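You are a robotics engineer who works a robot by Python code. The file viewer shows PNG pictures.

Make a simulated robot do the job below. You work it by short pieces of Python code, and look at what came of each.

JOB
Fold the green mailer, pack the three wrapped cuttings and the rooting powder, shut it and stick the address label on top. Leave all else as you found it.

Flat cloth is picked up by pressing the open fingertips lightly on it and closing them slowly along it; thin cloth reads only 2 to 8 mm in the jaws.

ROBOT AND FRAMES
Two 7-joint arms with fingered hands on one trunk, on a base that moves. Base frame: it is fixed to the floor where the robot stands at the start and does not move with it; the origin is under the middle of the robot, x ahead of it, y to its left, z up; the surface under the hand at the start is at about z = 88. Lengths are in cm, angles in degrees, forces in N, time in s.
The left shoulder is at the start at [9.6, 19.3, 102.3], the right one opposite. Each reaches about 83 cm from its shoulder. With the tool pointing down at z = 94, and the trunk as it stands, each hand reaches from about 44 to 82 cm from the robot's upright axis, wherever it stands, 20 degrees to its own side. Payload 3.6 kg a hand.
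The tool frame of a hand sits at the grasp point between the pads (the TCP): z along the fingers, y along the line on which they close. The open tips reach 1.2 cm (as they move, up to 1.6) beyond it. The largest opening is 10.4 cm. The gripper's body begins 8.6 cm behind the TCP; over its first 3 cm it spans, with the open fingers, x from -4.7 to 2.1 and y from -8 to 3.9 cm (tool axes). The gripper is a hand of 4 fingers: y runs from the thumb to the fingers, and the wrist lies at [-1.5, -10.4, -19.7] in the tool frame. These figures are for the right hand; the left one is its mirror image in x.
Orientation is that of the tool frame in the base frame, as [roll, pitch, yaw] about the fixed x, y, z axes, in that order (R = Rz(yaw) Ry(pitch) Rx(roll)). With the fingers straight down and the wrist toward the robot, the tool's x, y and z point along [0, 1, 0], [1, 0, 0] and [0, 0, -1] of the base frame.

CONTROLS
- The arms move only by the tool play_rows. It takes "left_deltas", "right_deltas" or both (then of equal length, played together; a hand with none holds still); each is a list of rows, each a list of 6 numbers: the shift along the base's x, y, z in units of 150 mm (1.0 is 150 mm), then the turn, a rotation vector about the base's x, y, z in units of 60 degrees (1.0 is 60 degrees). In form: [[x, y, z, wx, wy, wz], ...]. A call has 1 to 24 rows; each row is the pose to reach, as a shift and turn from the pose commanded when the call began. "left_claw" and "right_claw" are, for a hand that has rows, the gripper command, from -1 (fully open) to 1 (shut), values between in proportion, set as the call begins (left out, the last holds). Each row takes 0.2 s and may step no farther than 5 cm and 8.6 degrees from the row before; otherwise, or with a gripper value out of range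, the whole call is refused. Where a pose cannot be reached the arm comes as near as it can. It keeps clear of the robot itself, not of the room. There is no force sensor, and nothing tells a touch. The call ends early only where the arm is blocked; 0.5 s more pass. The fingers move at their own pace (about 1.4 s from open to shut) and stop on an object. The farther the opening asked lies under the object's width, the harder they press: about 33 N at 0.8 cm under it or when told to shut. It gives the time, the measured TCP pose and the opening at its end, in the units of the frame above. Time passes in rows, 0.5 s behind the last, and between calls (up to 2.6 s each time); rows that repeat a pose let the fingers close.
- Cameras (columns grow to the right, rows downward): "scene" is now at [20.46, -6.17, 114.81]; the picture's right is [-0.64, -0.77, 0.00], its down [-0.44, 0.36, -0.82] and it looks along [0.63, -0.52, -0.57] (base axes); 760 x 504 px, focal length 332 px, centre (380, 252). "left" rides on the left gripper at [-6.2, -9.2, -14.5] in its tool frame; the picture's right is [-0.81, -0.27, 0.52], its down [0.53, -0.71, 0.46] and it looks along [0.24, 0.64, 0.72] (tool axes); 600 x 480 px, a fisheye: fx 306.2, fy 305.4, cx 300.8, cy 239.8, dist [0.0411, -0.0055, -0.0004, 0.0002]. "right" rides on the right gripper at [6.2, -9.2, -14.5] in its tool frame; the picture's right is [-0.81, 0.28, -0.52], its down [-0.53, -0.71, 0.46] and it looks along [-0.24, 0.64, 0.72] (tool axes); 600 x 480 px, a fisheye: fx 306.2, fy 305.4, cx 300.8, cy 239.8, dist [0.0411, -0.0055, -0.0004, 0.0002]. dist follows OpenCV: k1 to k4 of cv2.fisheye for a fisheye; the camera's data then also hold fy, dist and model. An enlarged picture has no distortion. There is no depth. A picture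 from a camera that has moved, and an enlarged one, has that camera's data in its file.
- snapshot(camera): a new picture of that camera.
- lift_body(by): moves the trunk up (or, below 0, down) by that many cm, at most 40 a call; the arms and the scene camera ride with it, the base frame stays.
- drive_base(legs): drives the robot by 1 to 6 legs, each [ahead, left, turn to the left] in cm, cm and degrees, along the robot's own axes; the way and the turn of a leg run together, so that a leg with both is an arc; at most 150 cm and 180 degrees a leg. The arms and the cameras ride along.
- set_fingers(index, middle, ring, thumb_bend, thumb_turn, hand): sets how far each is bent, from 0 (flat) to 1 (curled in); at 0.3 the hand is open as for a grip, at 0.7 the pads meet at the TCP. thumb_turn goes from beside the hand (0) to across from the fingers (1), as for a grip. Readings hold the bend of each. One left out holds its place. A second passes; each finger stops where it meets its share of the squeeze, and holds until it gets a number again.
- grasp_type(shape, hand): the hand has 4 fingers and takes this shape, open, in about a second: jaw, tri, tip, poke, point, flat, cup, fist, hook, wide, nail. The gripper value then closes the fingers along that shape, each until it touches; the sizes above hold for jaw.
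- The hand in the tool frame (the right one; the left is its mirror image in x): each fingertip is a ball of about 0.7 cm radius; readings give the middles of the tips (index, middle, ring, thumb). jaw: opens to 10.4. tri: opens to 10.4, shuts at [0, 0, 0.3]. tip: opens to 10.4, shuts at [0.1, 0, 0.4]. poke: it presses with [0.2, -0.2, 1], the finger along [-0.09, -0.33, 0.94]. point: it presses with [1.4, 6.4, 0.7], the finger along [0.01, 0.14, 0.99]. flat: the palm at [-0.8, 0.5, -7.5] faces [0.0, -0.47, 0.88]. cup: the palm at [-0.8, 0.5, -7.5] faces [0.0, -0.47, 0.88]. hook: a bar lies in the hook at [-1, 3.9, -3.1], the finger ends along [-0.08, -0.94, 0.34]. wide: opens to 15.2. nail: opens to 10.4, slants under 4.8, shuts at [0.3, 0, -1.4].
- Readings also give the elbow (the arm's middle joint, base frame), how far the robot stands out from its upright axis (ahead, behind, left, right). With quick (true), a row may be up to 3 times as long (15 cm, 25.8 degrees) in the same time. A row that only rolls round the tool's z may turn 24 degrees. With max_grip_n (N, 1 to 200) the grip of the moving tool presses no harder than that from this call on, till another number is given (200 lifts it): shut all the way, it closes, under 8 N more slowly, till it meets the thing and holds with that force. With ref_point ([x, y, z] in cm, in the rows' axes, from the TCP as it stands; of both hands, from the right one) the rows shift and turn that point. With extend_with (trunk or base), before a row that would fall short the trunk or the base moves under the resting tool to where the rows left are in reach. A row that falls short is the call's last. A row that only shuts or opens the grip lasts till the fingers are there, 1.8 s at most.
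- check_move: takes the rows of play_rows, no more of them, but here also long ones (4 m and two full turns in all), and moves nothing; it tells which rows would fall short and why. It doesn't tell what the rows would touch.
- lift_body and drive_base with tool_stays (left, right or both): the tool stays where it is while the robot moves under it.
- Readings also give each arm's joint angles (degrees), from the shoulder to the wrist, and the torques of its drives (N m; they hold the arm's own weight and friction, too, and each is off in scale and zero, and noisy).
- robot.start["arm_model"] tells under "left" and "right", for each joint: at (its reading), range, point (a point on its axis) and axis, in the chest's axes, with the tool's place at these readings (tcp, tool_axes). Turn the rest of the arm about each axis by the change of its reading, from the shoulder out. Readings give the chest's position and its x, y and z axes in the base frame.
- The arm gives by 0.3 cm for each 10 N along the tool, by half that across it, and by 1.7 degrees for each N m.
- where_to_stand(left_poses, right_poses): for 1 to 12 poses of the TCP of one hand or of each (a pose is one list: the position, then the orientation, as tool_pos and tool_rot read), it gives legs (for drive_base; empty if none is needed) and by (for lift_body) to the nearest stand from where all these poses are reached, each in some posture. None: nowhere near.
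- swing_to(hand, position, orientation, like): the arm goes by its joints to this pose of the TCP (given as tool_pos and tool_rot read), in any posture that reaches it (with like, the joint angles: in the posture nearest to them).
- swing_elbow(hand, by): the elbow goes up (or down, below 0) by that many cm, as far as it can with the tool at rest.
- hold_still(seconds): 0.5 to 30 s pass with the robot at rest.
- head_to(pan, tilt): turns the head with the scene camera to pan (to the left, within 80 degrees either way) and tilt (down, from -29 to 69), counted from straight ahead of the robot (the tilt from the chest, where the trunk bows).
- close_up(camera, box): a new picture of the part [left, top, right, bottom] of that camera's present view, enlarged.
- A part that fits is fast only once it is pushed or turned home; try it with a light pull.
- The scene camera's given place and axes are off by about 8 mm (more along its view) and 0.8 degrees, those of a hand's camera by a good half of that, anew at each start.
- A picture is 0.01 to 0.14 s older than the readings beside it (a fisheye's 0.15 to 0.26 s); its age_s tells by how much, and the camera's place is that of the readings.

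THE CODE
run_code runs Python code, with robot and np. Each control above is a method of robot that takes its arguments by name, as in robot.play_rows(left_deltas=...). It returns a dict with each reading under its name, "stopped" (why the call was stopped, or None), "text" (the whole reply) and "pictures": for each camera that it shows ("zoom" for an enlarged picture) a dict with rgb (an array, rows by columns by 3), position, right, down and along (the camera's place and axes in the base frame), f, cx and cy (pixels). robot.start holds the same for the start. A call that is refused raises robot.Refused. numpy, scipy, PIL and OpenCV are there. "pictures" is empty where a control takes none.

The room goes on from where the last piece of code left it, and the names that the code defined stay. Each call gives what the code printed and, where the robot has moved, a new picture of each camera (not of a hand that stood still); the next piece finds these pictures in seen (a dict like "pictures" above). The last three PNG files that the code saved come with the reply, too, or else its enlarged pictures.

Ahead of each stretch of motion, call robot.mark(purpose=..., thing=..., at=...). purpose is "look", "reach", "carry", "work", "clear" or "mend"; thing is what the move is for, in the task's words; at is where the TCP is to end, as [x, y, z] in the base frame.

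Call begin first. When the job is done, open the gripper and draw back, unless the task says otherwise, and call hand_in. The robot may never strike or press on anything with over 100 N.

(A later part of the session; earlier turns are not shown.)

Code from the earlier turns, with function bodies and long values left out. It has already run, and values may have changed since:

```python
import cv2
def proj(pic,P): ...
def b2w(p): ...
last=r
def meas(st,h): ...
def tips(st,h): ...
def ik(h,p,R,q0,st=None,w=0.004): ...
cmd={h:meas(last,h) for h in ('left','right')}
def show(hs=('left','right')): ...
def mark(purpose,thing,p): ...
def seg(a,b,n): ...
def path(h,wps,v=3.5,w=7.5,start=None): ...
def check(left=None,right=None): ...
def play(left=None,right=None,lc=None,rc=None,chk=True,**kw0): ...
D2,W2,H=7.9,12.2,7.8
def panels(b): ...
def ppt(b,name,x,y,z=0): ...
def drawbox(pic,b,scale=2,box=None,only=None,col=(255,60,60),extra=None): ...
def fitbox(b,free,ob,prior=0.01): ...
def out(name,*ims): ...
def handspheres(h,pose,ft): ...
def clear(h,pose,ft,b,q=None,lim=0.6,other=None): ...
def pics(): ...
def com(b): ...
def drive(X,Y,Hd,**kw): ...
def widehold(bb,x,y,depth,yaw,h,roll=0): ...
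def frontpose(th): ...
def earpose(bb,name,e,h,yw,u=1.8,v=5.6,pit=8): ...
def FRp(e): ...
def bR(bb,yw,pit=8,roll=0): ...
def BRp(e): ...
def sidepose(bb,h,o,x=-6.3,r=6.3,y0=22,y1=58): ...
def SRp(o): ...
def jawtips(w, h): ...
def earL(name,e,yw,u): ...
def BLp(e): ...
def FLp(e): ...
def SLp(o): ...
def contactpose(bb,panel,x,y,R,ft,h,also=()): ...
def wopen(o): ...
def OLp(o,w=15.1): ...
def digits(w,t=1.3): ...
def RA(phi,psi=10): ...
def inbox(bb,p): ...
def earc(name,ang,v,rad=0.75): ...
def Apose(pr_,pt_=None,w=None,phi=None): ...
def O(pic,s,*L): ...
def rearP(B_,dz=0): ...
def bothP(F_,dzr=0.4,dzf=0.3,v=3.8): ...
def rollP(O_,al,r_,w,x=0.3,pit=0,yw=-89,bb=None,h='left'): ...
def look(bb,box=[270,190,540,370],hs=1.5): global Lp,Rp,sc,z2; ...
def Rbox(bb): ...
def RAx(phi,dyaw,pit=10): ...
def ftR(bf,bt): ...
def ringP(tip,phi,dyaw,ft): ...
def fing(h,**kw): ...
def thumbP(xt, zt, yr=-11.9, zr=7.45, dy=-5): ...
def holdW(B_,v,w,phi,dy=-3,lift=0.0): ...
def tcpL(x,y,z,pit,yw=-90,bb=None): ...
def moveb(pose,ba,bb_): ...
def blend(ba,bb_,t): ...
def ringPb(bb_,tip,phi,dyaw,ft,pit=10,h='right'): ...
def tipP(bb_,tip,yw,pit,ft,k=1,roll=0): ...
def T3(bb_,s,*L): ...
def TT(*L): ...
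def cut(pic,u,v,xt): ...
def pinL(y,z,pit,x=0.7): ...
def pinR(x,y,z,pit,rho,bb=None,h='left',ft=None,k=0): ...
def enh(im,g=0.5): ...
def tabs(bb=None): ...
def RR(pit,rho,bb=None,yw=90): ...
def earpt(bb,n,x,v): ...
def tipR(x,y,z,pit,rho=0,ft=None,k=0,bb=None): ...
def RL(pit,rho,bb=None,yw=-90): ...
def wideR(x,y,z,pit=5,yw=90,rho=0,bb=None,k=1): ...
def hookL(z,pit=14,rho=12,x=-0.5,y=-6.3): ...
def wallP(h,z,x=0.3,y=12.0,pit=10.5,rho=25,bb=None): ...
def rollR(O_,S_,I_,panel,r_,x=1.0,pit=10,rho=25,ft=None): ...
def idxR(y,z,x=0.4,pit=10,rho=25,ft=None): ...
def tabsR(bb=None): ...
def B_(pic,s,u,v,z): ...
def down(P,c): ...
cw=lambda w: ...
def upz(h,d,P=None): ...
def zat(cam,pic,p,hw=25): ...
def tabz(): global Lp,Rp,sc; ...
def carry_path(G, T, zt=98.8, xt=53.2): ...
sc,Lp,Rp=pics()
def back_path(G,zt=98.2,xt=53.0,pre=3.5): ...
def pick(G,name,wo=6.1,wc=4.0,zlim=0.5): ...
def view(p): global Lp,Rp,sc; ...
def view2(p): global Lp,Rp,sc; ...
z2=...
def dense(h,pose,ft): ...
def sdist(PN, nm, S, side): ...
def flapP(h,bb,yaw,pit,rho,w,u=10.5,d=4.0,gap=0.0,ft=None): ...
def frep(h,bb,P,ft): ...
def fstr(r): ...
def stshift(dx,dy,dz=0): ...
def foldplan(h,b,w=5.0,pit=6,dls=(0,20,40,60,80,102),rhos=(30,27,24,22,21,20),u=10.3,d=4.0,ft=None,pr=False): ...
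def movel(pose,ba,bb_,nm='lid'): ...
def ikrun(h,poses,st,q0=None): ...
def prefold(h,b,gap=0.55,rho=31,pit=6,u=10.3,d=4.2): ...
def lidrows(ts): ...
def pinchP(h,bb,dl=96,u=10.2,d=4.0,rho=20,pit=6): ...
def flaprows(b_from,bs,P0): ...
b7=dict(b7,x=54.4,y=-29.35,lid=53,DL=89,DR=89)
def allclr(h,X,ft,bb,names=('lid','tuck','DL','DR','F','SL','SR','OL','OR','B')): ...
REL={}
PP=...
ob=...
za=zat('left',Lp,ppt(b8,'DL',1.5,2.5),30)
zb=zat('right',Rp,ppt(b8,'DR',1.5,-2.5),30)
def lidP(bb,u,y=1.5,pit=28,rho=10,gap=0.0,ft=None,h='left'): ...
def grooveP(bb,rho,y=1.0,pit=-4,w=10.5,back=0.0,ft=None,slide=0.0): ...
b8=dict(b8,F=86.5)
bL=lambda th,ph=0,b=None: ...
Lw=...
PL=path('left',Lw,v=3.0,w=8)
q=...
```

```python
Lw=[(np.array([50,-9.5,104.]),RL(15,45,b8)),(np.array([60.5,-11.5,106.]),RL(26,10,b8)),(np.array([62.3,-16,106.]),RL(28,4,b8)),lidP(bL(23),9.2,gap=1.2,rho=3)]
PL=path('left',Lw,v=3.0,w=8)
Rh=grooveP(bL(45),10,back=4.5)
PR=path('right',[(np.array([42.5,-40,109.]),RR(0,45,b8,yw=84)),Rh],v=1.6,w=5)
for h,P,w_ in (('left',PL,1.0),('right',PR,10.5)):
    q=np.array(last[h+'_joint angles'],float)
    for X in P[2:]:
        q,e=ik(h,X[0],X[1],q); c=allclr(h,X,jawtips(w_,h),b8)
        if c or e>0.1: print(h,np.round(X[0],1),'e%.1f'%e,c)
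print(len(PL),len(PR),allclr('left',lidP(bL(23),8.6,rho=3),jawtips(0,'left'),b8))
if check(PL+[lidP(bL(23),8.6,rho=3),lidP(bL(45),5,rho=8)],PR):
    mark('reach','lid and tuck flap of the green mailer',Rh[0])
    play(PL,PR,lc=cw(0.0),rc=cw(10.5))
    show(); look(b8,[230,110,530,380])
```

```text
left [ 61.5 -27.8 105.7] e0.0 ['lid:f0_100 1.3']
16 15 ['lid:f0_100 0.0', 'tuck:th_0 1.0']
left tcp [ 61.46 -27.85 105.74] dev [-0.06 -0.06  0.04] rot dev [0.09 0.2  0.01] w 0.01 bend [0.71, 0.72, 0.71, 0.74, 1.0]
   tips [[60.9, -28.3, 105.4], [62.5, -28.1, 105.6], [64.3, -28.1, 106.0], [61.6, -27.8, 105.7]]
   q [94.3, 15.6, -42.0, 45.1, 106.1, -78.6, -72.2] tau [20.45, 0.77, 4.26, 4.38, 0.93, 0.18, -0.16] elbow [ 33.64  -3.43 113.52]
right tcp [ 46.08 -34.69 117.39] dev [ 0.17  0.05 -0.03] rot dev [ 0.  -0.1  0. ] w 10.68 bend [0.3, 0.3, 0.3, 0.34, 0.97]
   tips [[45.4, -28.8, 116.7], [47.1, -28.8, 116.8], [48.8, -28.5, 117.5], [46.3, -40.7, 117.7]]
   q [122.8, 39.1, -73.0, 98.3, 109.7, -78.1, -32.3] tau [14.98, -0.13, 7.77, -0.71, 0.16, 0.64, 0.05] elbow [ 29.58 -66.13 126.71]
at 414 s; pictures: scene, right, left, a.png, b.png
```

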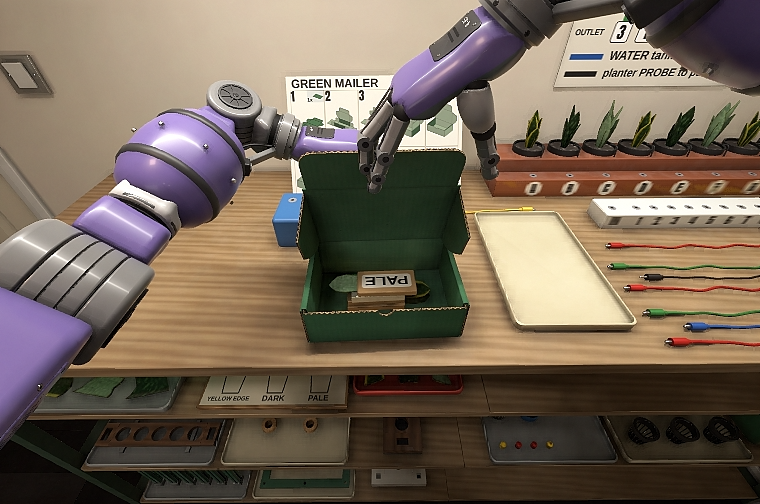

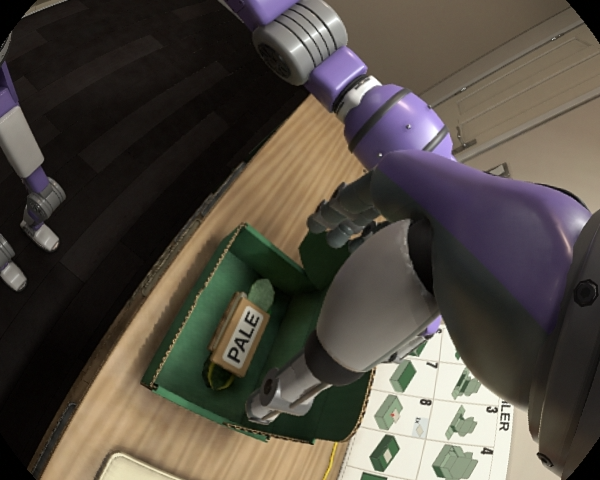

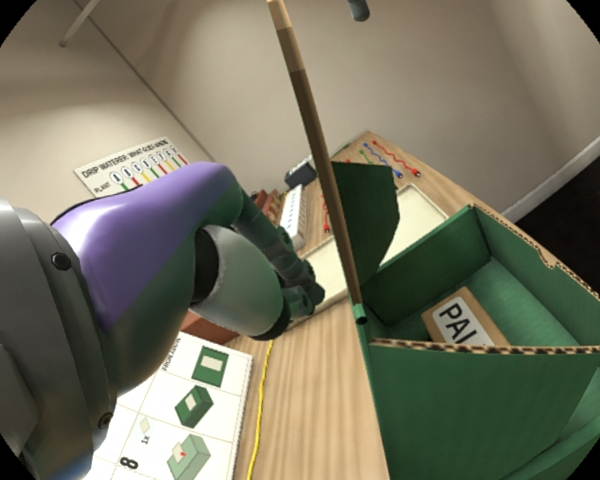

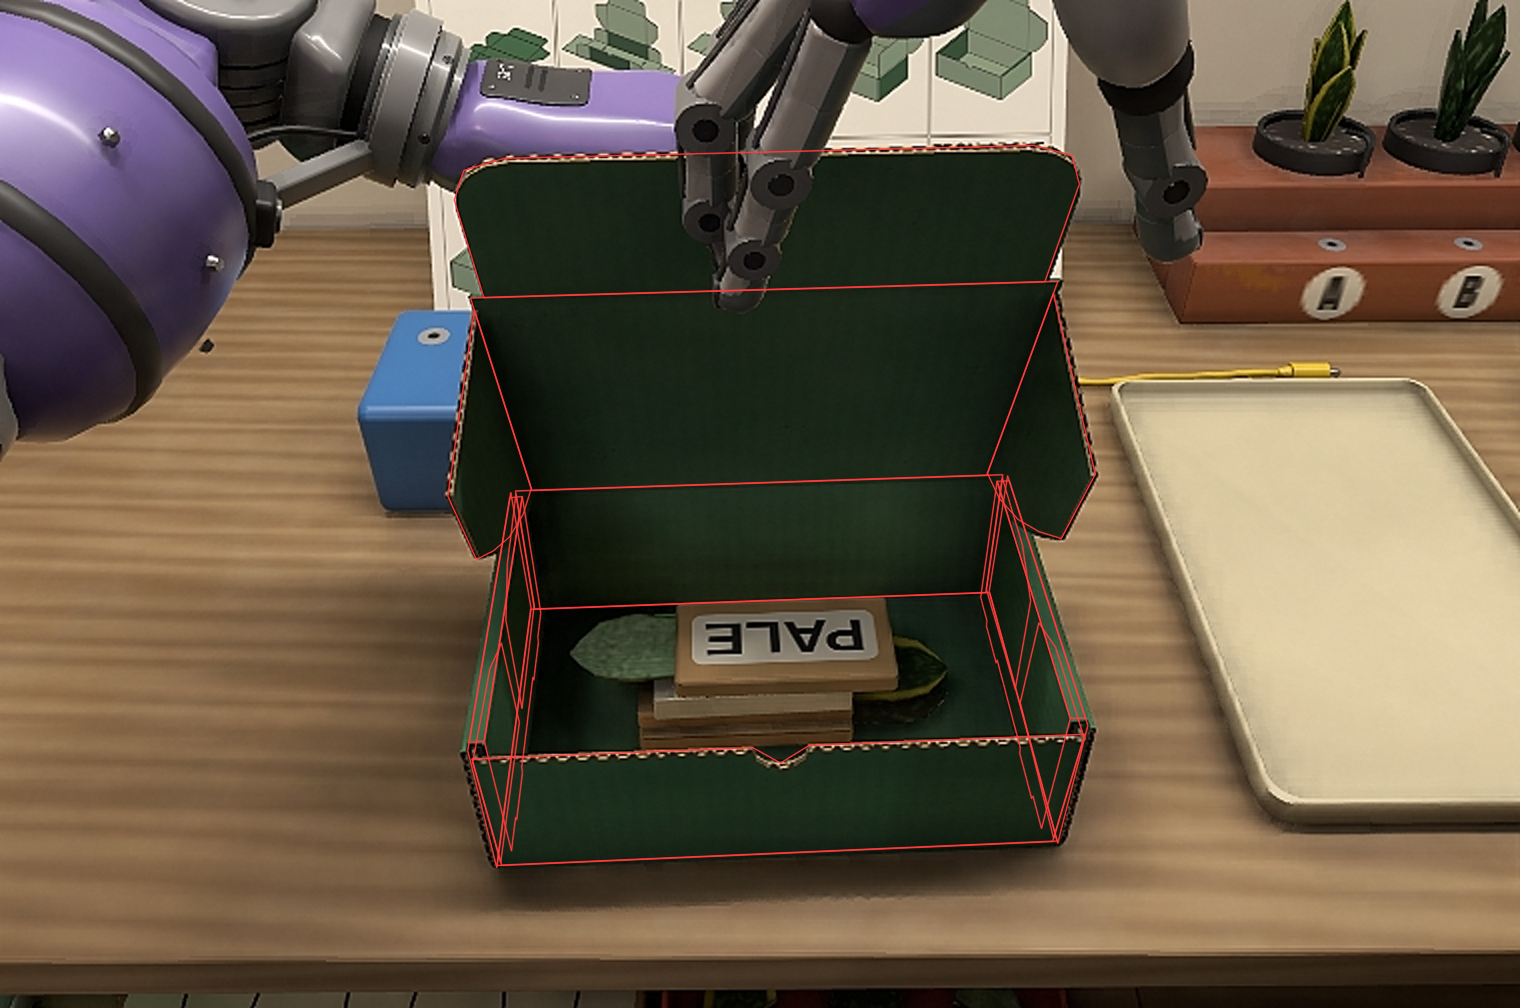

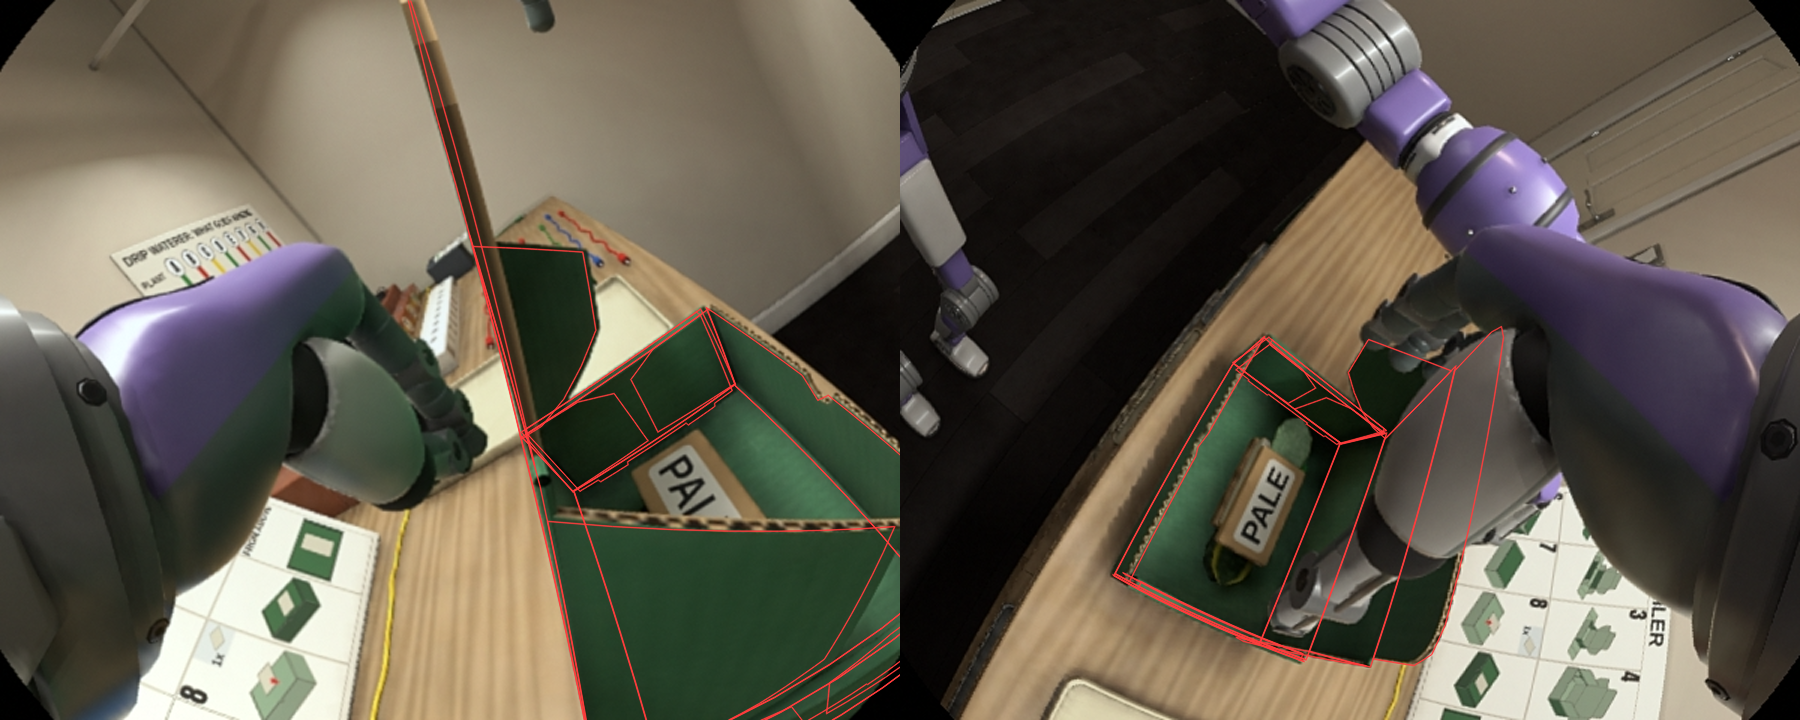

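```python
FL=np.array(last['left_fingertips']); print(FL)
Lw=[lidP(bL(th),u,rho=rho,ft=FL)+(0.9,) for th,u,rho in ((23,8.6,3),(30,7.1,5),(38,5.9,7),(45,5.1,8))]
mark('work','lid of the green mailer',Lw[-1][0])
play(path('left',Lw),None)
show(['left']); look(bL(45),[230,130,530,400])
```

```text
[[-0.61  0.21  0.45]
 [ 1.02  0.13  0.31]
 [ 2.81  0.37  0.05]
 [ 0.15 -0.05 -0.01]]
left tcp [ 60.43 -28.06 100.76] dev [ 0.2  -0.22  0.  ] rot dev [-0.1   0.1   0.09] w 0.01 bend [0.71, 0.72, 0.71, 0.74, 1.0]
   tips [[59.9, -28.5, 100.4], [61.5, -28.3, 100.7], [63.2, -28.3, 101.3], [60.6, -28.0, 100.7]]
   q [85.1, 18.7, -40.8, 55.4, 103.9, -72.5, -76.0] tau [18.7, 0.9, 3.95, 4.25, 0.66, -0.06, -0.09] elbow [ 31.53  -1.91 109.21]
at 416 s; pictures: scene, left, a.png, b.png
```

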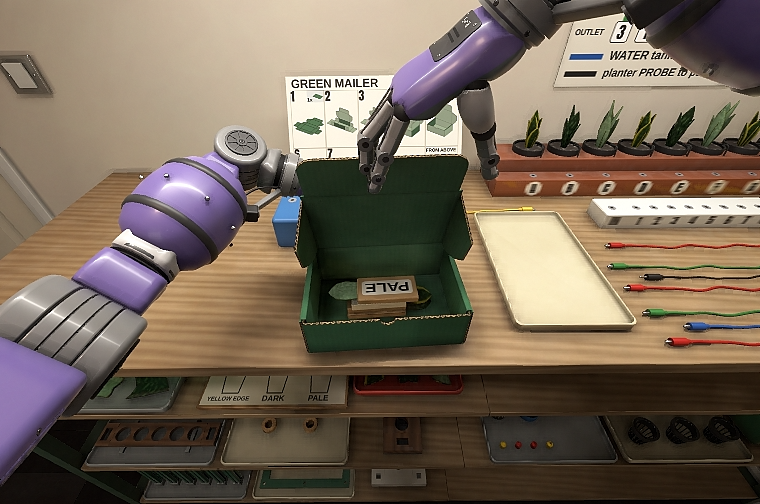

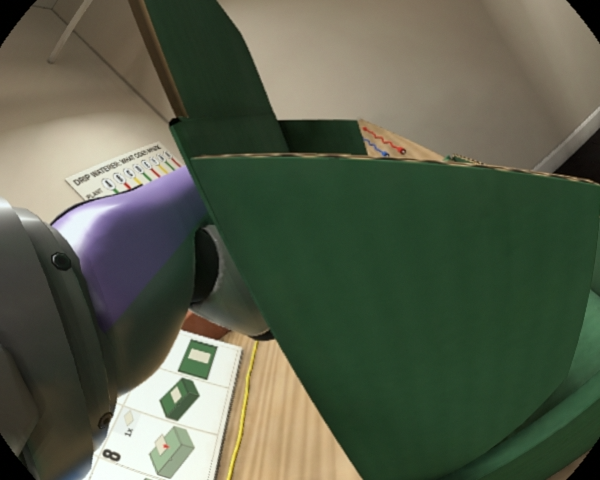

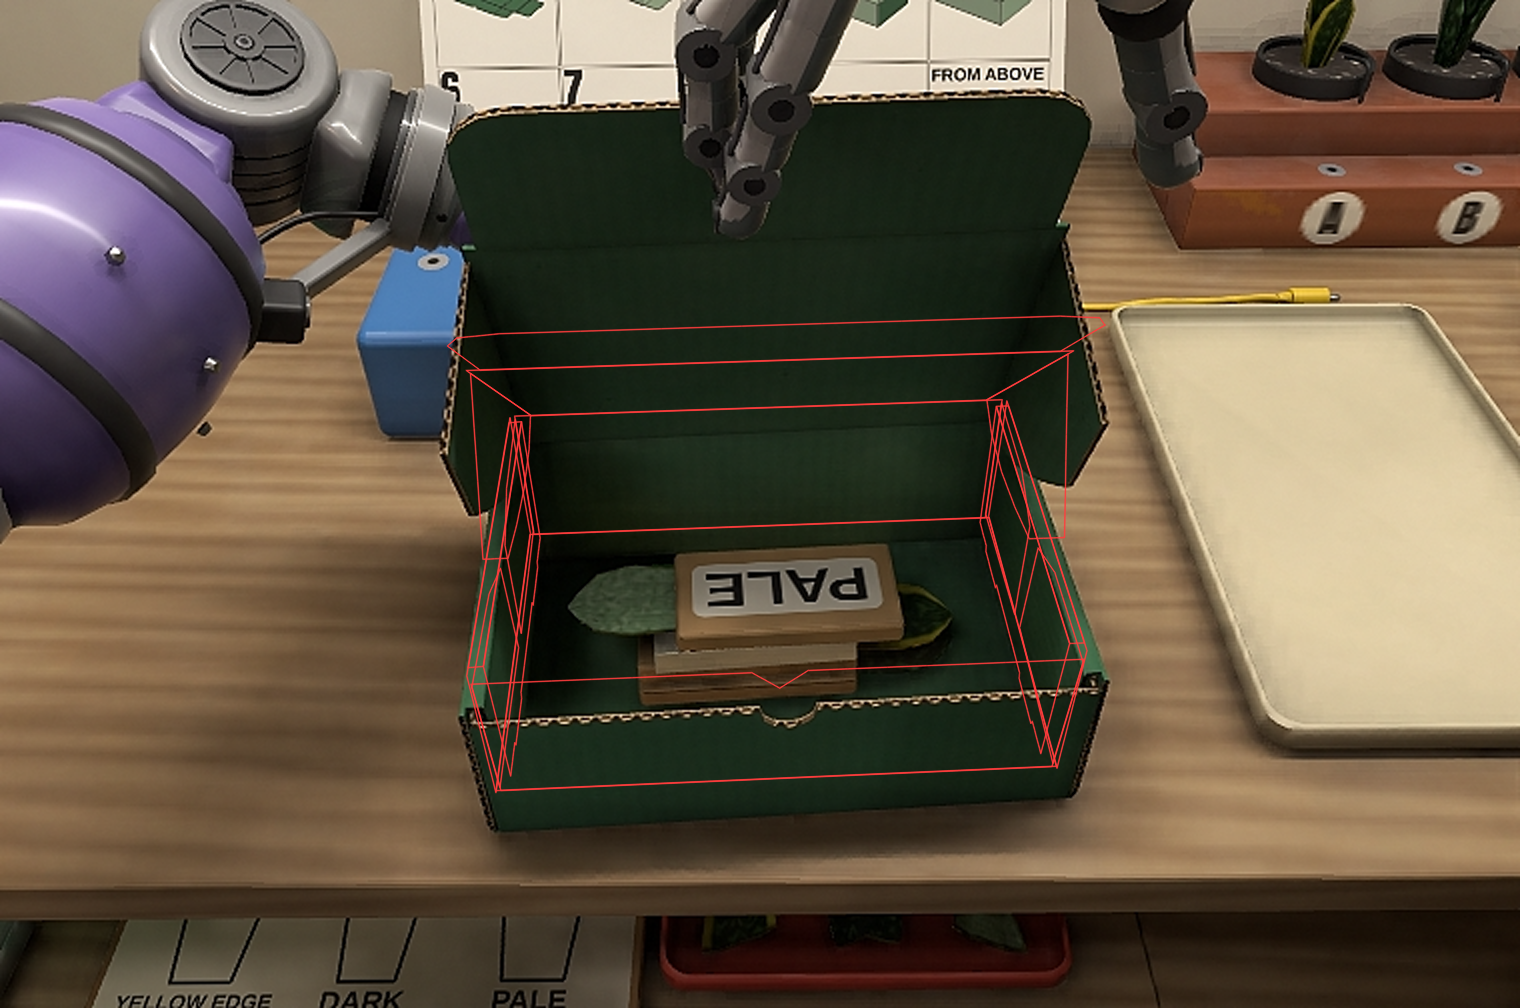

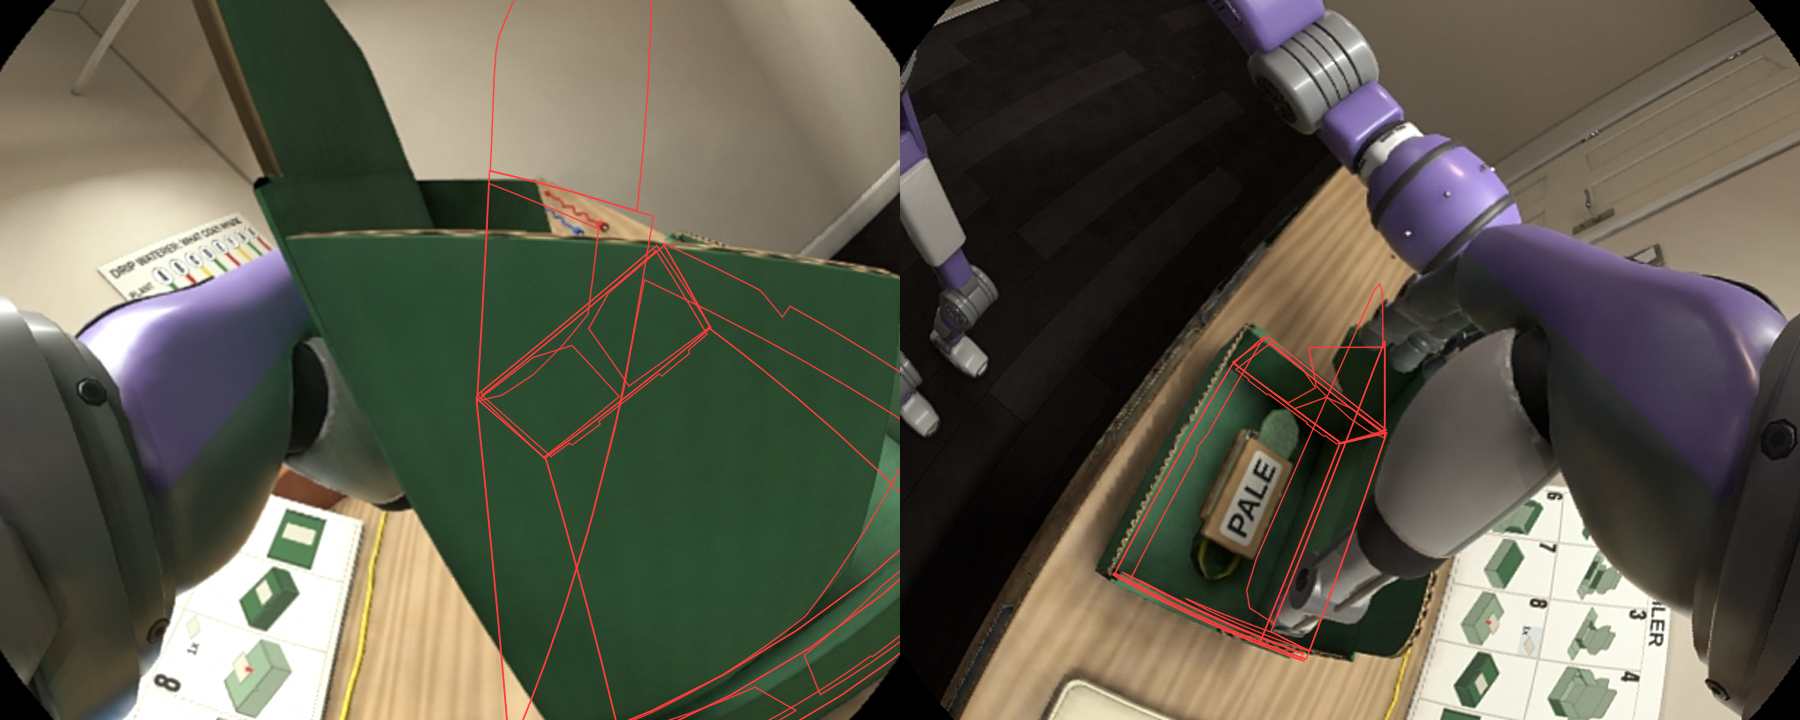

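```python
ob=O(z2,2,('F',-H+1.1,0,789,722),('F',-H,12,468,724),('F',-H,-12,1098,689),('base',-7.9,12,497,830),('base',-7.9,-12,1073,797),('lid',15.35,11.2,463,248),('lid',15.35,-11.2,1068,227),('DL',12.3,6.9,444,455),('DR',12.3,-6.9,1105,424),('DL',6.7,6.9,470,513),('DR',6.7,-6.9,1072,483),('tuck',7.3,0,768,104))
ob+=O(Lp,1,('lid',15.35,11.2,178,124),('DL',14.6,0,197,158),('DR',12.3,-6.9,358,121))
ob+=O(Rp,1.5,('F',-H,12,353,326),('F',-H,-12,197,570))
b9=fitbox(dict(b8,x=52.7),['x','y','yaw','lid','DL','DR','F'],ob)
print(allclr('left',meas(last,'left'),last['left_fingertips'],b9), sdist(panels(b9),'lid',dense('left',meas(last,'left'),last['left_fingertips']),-1))
out('a.png',drawbox(z2,b9,2)); out('b.png',drawbox(Lp,b9,1.5),drawbox(Rp,b9,1.5))
```

```text
{'x': 52.88, 'y': -29.95, 'yaw': 2.95, 'lid': 25.55, 'DL': 81.01, 'DR': 81.4, 'F': 86.03} res [0.7 0.4 0.8 1.2 2.4 1.  1.  0.6 1.5 1.  2.2 2.2 2.5 4.1 3.3 4.5 7.4]
['lid:f0_100 -0.2'] (np.float64(-0.21184899290430503), 'f0_100', array([4.4, 1.1]))
at 416 s; pictures: a.png, b.png
```

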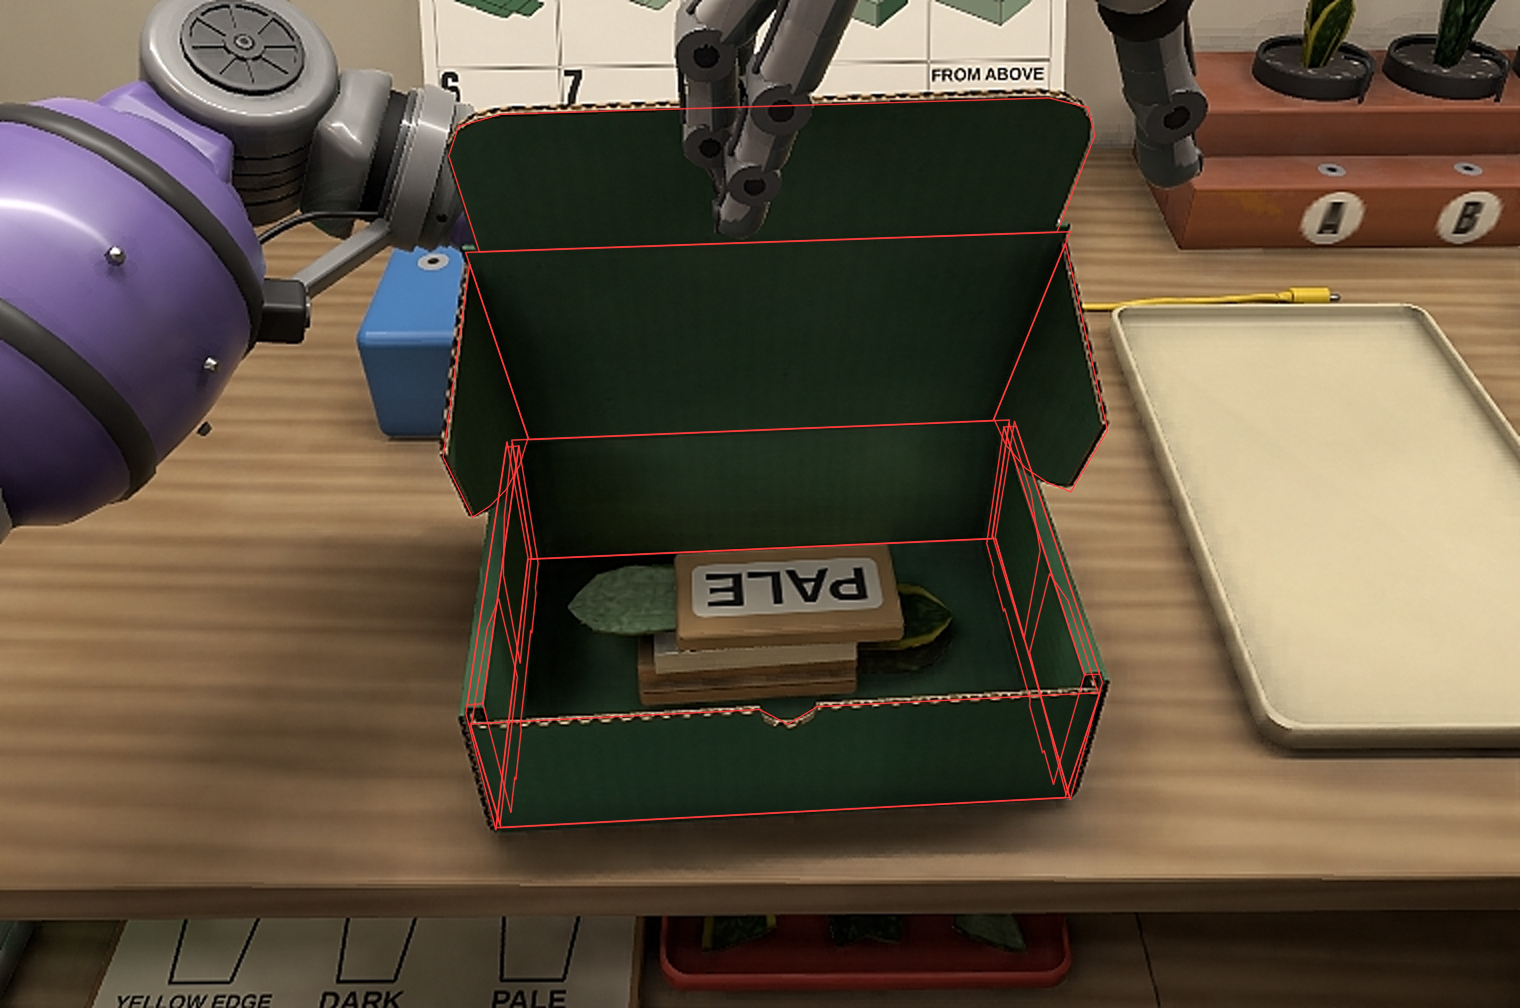

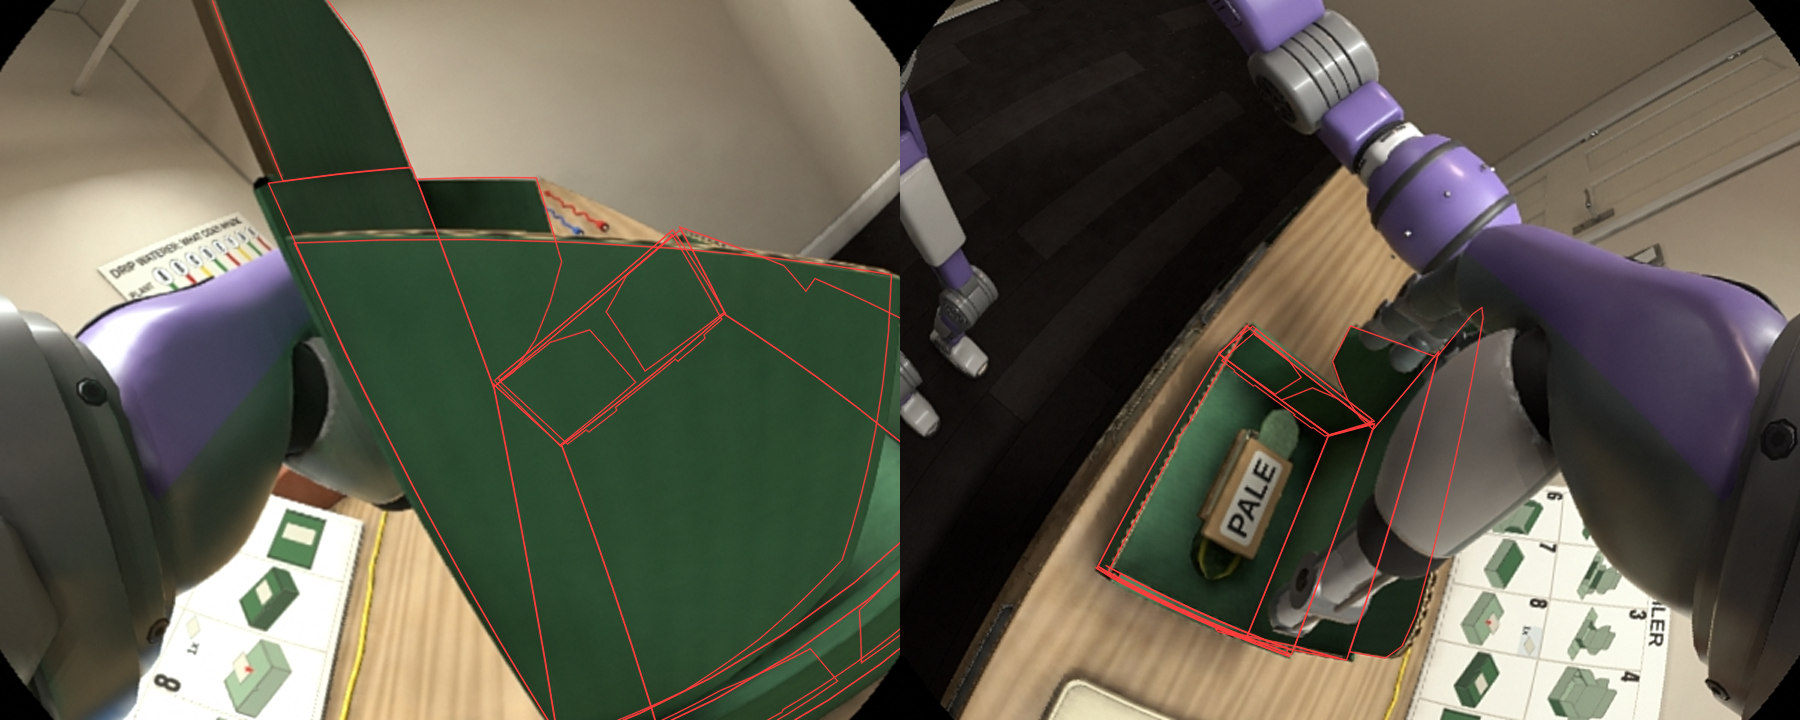

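```python
b8=dict(b9); FR=np.array(last['right_fingertips']); print(FR)
g0=grooveP(bL(23.5),0,ft=FR,back=1.3)
Rw=[(np.array([48.0,-35,120.]),RR(-4,5,b8)),g0]
PR=path('right',Rw,v=1.5)
for X in PR+[grooveP(bL(23.5),0,ft=FR)]: print(np.round(X[0],1),allclr('right',X,FR,bL(23.5)))
for th,ph,rho in ((24,20,8),(25,45,22),(35,65,42),(45,85,58)):
    X=grooveP(bL(th,ph),rho,ft=FR); print(th,ph,np.round(X[0],1),allclr('right',X,FR,bL(th,ph)),clear('right',X,FR,None,None,0,other=handspheres('left',cmd['left'],FL)))
mark('reach','tuck flap of the green mailer',grooveP(bL(23.5),0,ft=FR)[0])
play(None,PR); show(['right'])
def tz(bb,hw=40):
    global sc,Lp,Rp
    sc,Lp,Rp=pics(); p=ppt(bb,'tuck',7.3,1)
    za=zat('scene',sc,p,hw); out('a.png',drawbox(za,bb,2,only=['tuck','lid','F']))
    out('b.png',drawbox(Lp,bb,1.5),drawbox(Rp,bb,1.5))
tz(bL(23.5))
```

```text
[[ 0.57  5.97  0.14]
 [-1.11  5.93  0.37]
 [-2.91  6.04  0.  ]
 [-0.01 -6.01  0.1 ]]
[ 46.6 -34.8 118.3] []
[ 47.3 -34.9 119.1] []
[ 48. -35. 120.] []
[ 49.4 -34.9 119.7] []
[ 50.8 -34.9 119.3] ['tuck:f1_100 1.1']
[ 52.2 -34.8 119. ] ['tuck:f1_100 0.9']
[ 52.2 -34.9 117.7] ['tuck:f0_100 0.0']
24 20 [ 49.8 -35.  116.3] ['tuck:f0_100 0.0'] []
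25 45 [ 47.6 -35.1 113.5] ['tuck:f0_100 0.0'] []
35 65 [ 44.6 -35.3 108.3] ['tuck:f0_100 0.0'] []
45 85 [ 43.8 -35.3 103.1] ['tuck:f0_100 0.1'] []
right tcp [ 52.43 -34.81 119.04] dev [ 0.24 -0.02  0.03] rot dev [ 0.01 -0.1   0.15] w 10.68 bend [0.3, 0.3, 0.3, 0.34, 0.97]
   tips [[51.5, -28.9, 118.5], [53.2, -28.9, 118.3], [55.0, -28.6, 118.6], [52.8, -40.8, 119.4]]
   q [124.7, 25.3, -73.9, 66.0, 115.9, -90.6, -45.6] tau [18.31, -0.85, 6.82, -0.24, 0.4, 0.49, -0.03] elbow [ 32.48 -59.39 128.18]
at 417 s; pictures: scene, right, a.png, b.png
```

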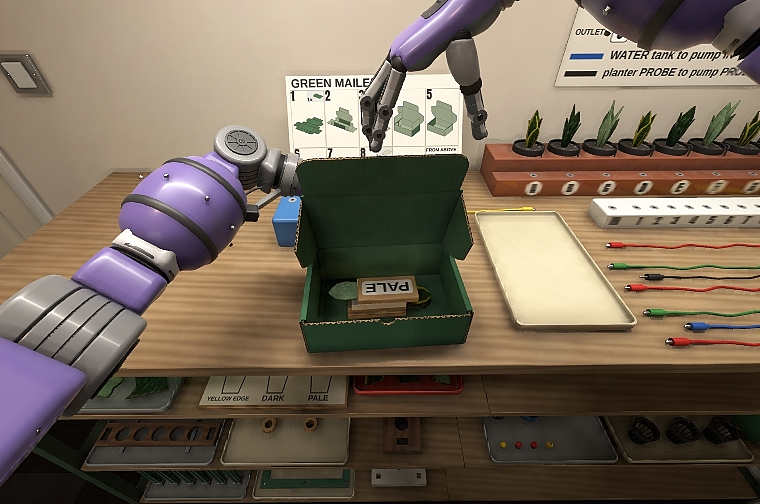

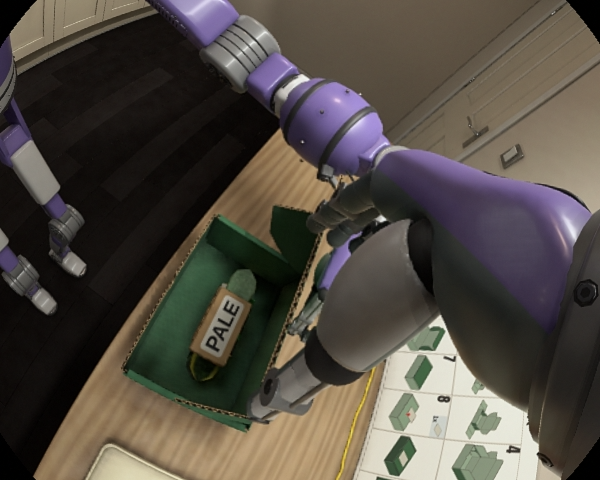

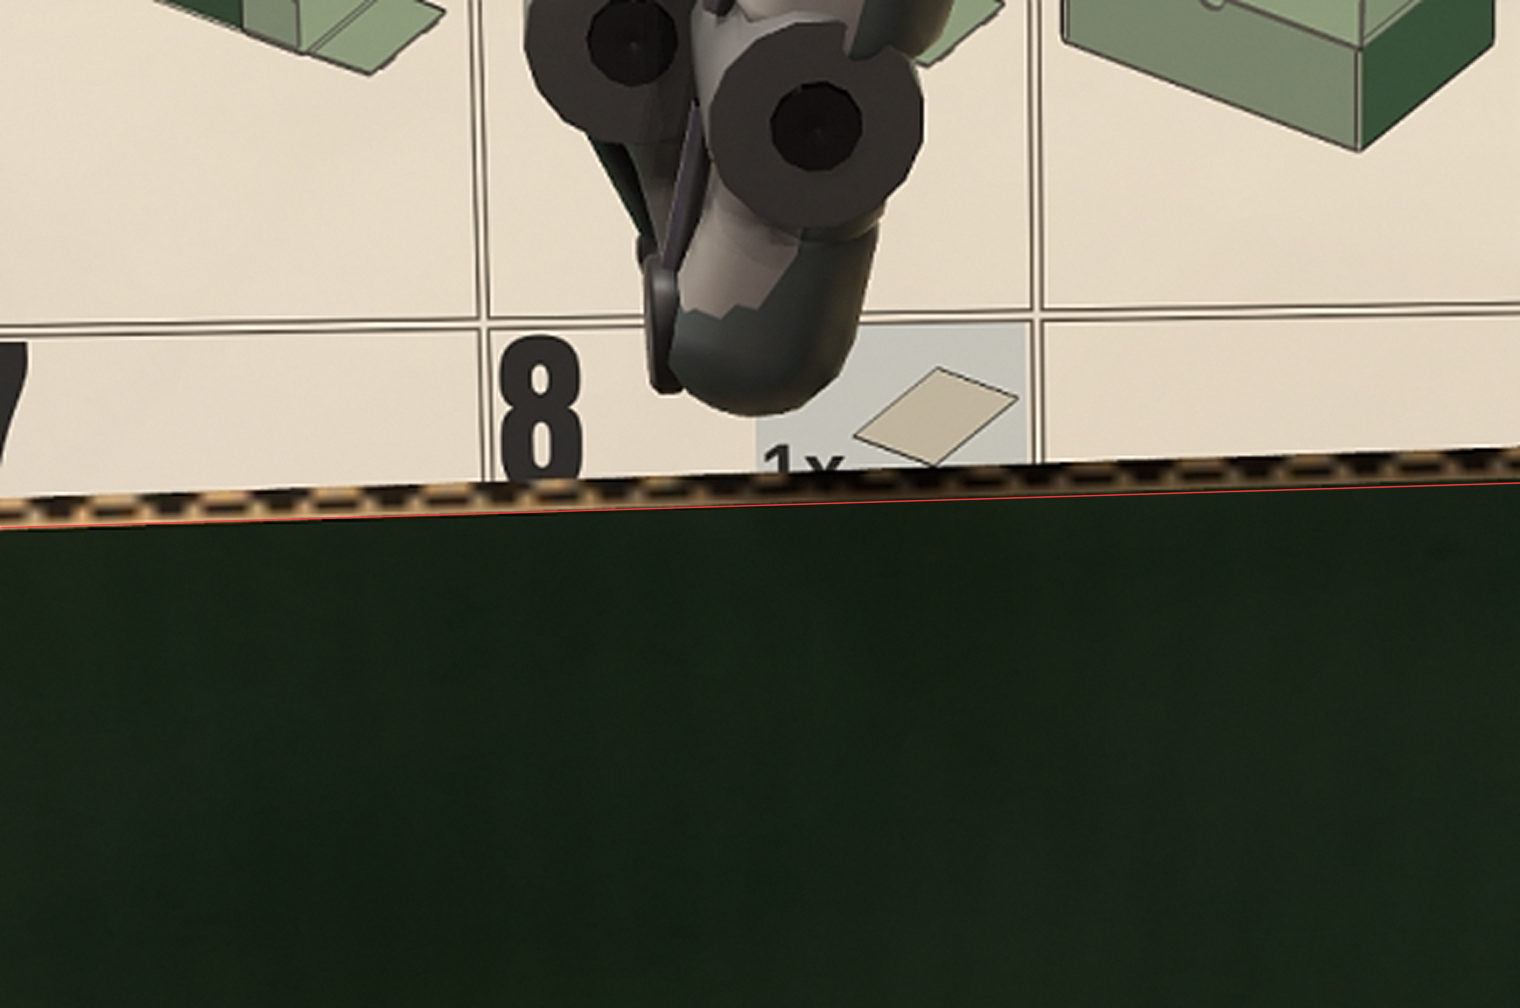

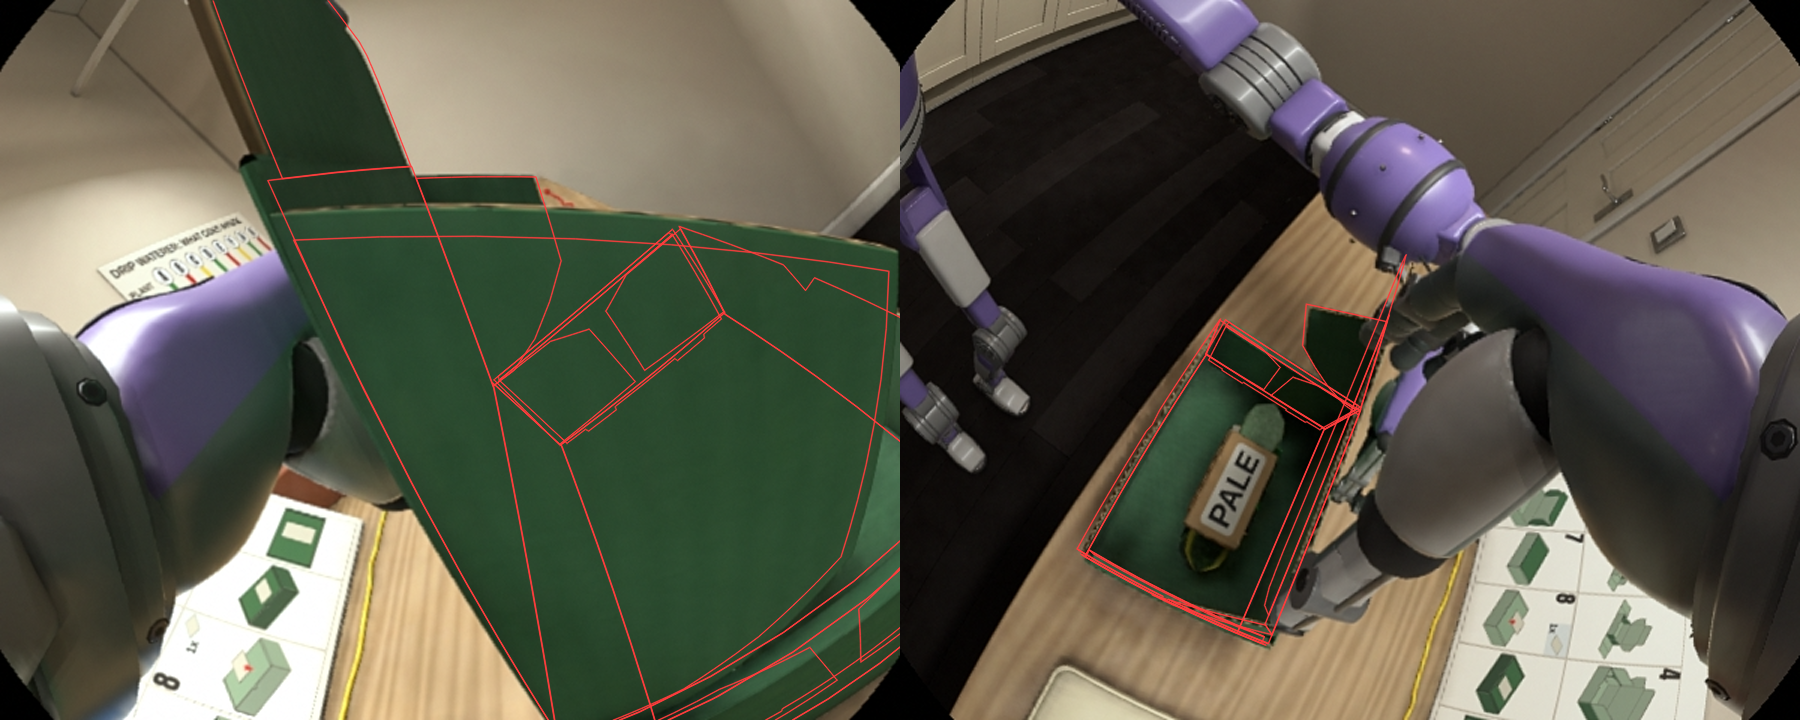

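```python
bb=bL(23.5)
za=zat('right',Rp,ppt(bb,'tuck',7.3,-1),70)
im=drawbox(za,bb,2,only=['tuck'])
for t in tips(last,'right')[:3]:
    u,v=(proj(za,b2w(t))[0]+.5)*2; cv2.circle(im,(int(u),int(v)),6,(255,255,0),2)
out('a.png',im)
```

```text
at 417 s; pictures: a.png
```

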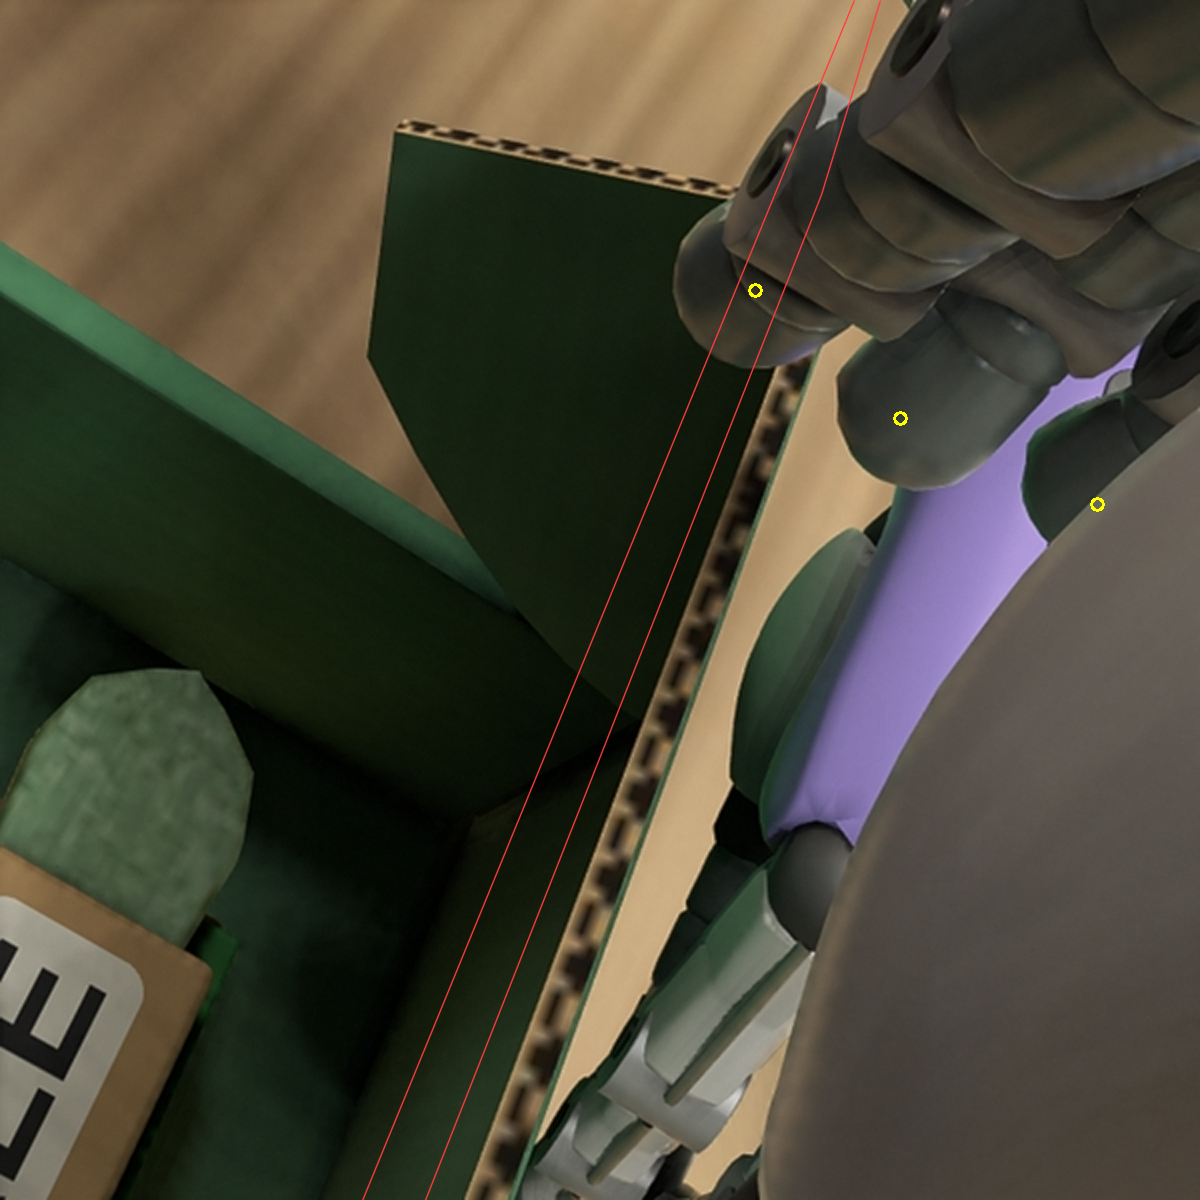

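```python
b8=dict(b8,x=b8['x']+0.12)
Rw=[grooveP(bL(th,ph),rho,ft=FR)+(0.8,) for th,ph,rho in ((23.3,0,0),(23.5,12,4),(24,25,10),(24.5,38,17),(26,50,26))]
mark('work','tuck flap of the green mailer',grooveP(bL(50,108),70,ft=FR)[0])
play(None,path('right',Rw,w=4)); show(['right']); look(bL(26,50),[230,130,530,400])
```

```text
right tcp [ 47.41 -35.17 113.04] dev [ 0.22 -0.02  0.44] rot dev [ 0.65 -0.37 -0.54] w 10.67 bend [0.32, 0.29, 0.3, 0.34, 0.97]
   tips [[46.7, -29.3, 112.1], [48.6, -29.1, 112.9], [49.9, -29.0, 114.0], [47.5, -41.2, 113.3]]
   q [118.0, 47.1, -75.8, 113.8, 92.8, -63.3, -31.4] tau [10.18, -0.4, 4.52, 0.24, 0.62, -0.76, -0.04] elbow [ 27.02 -69.62 124.1 ]
at 421 s; pictures: scene, right, a.png, b.png
```

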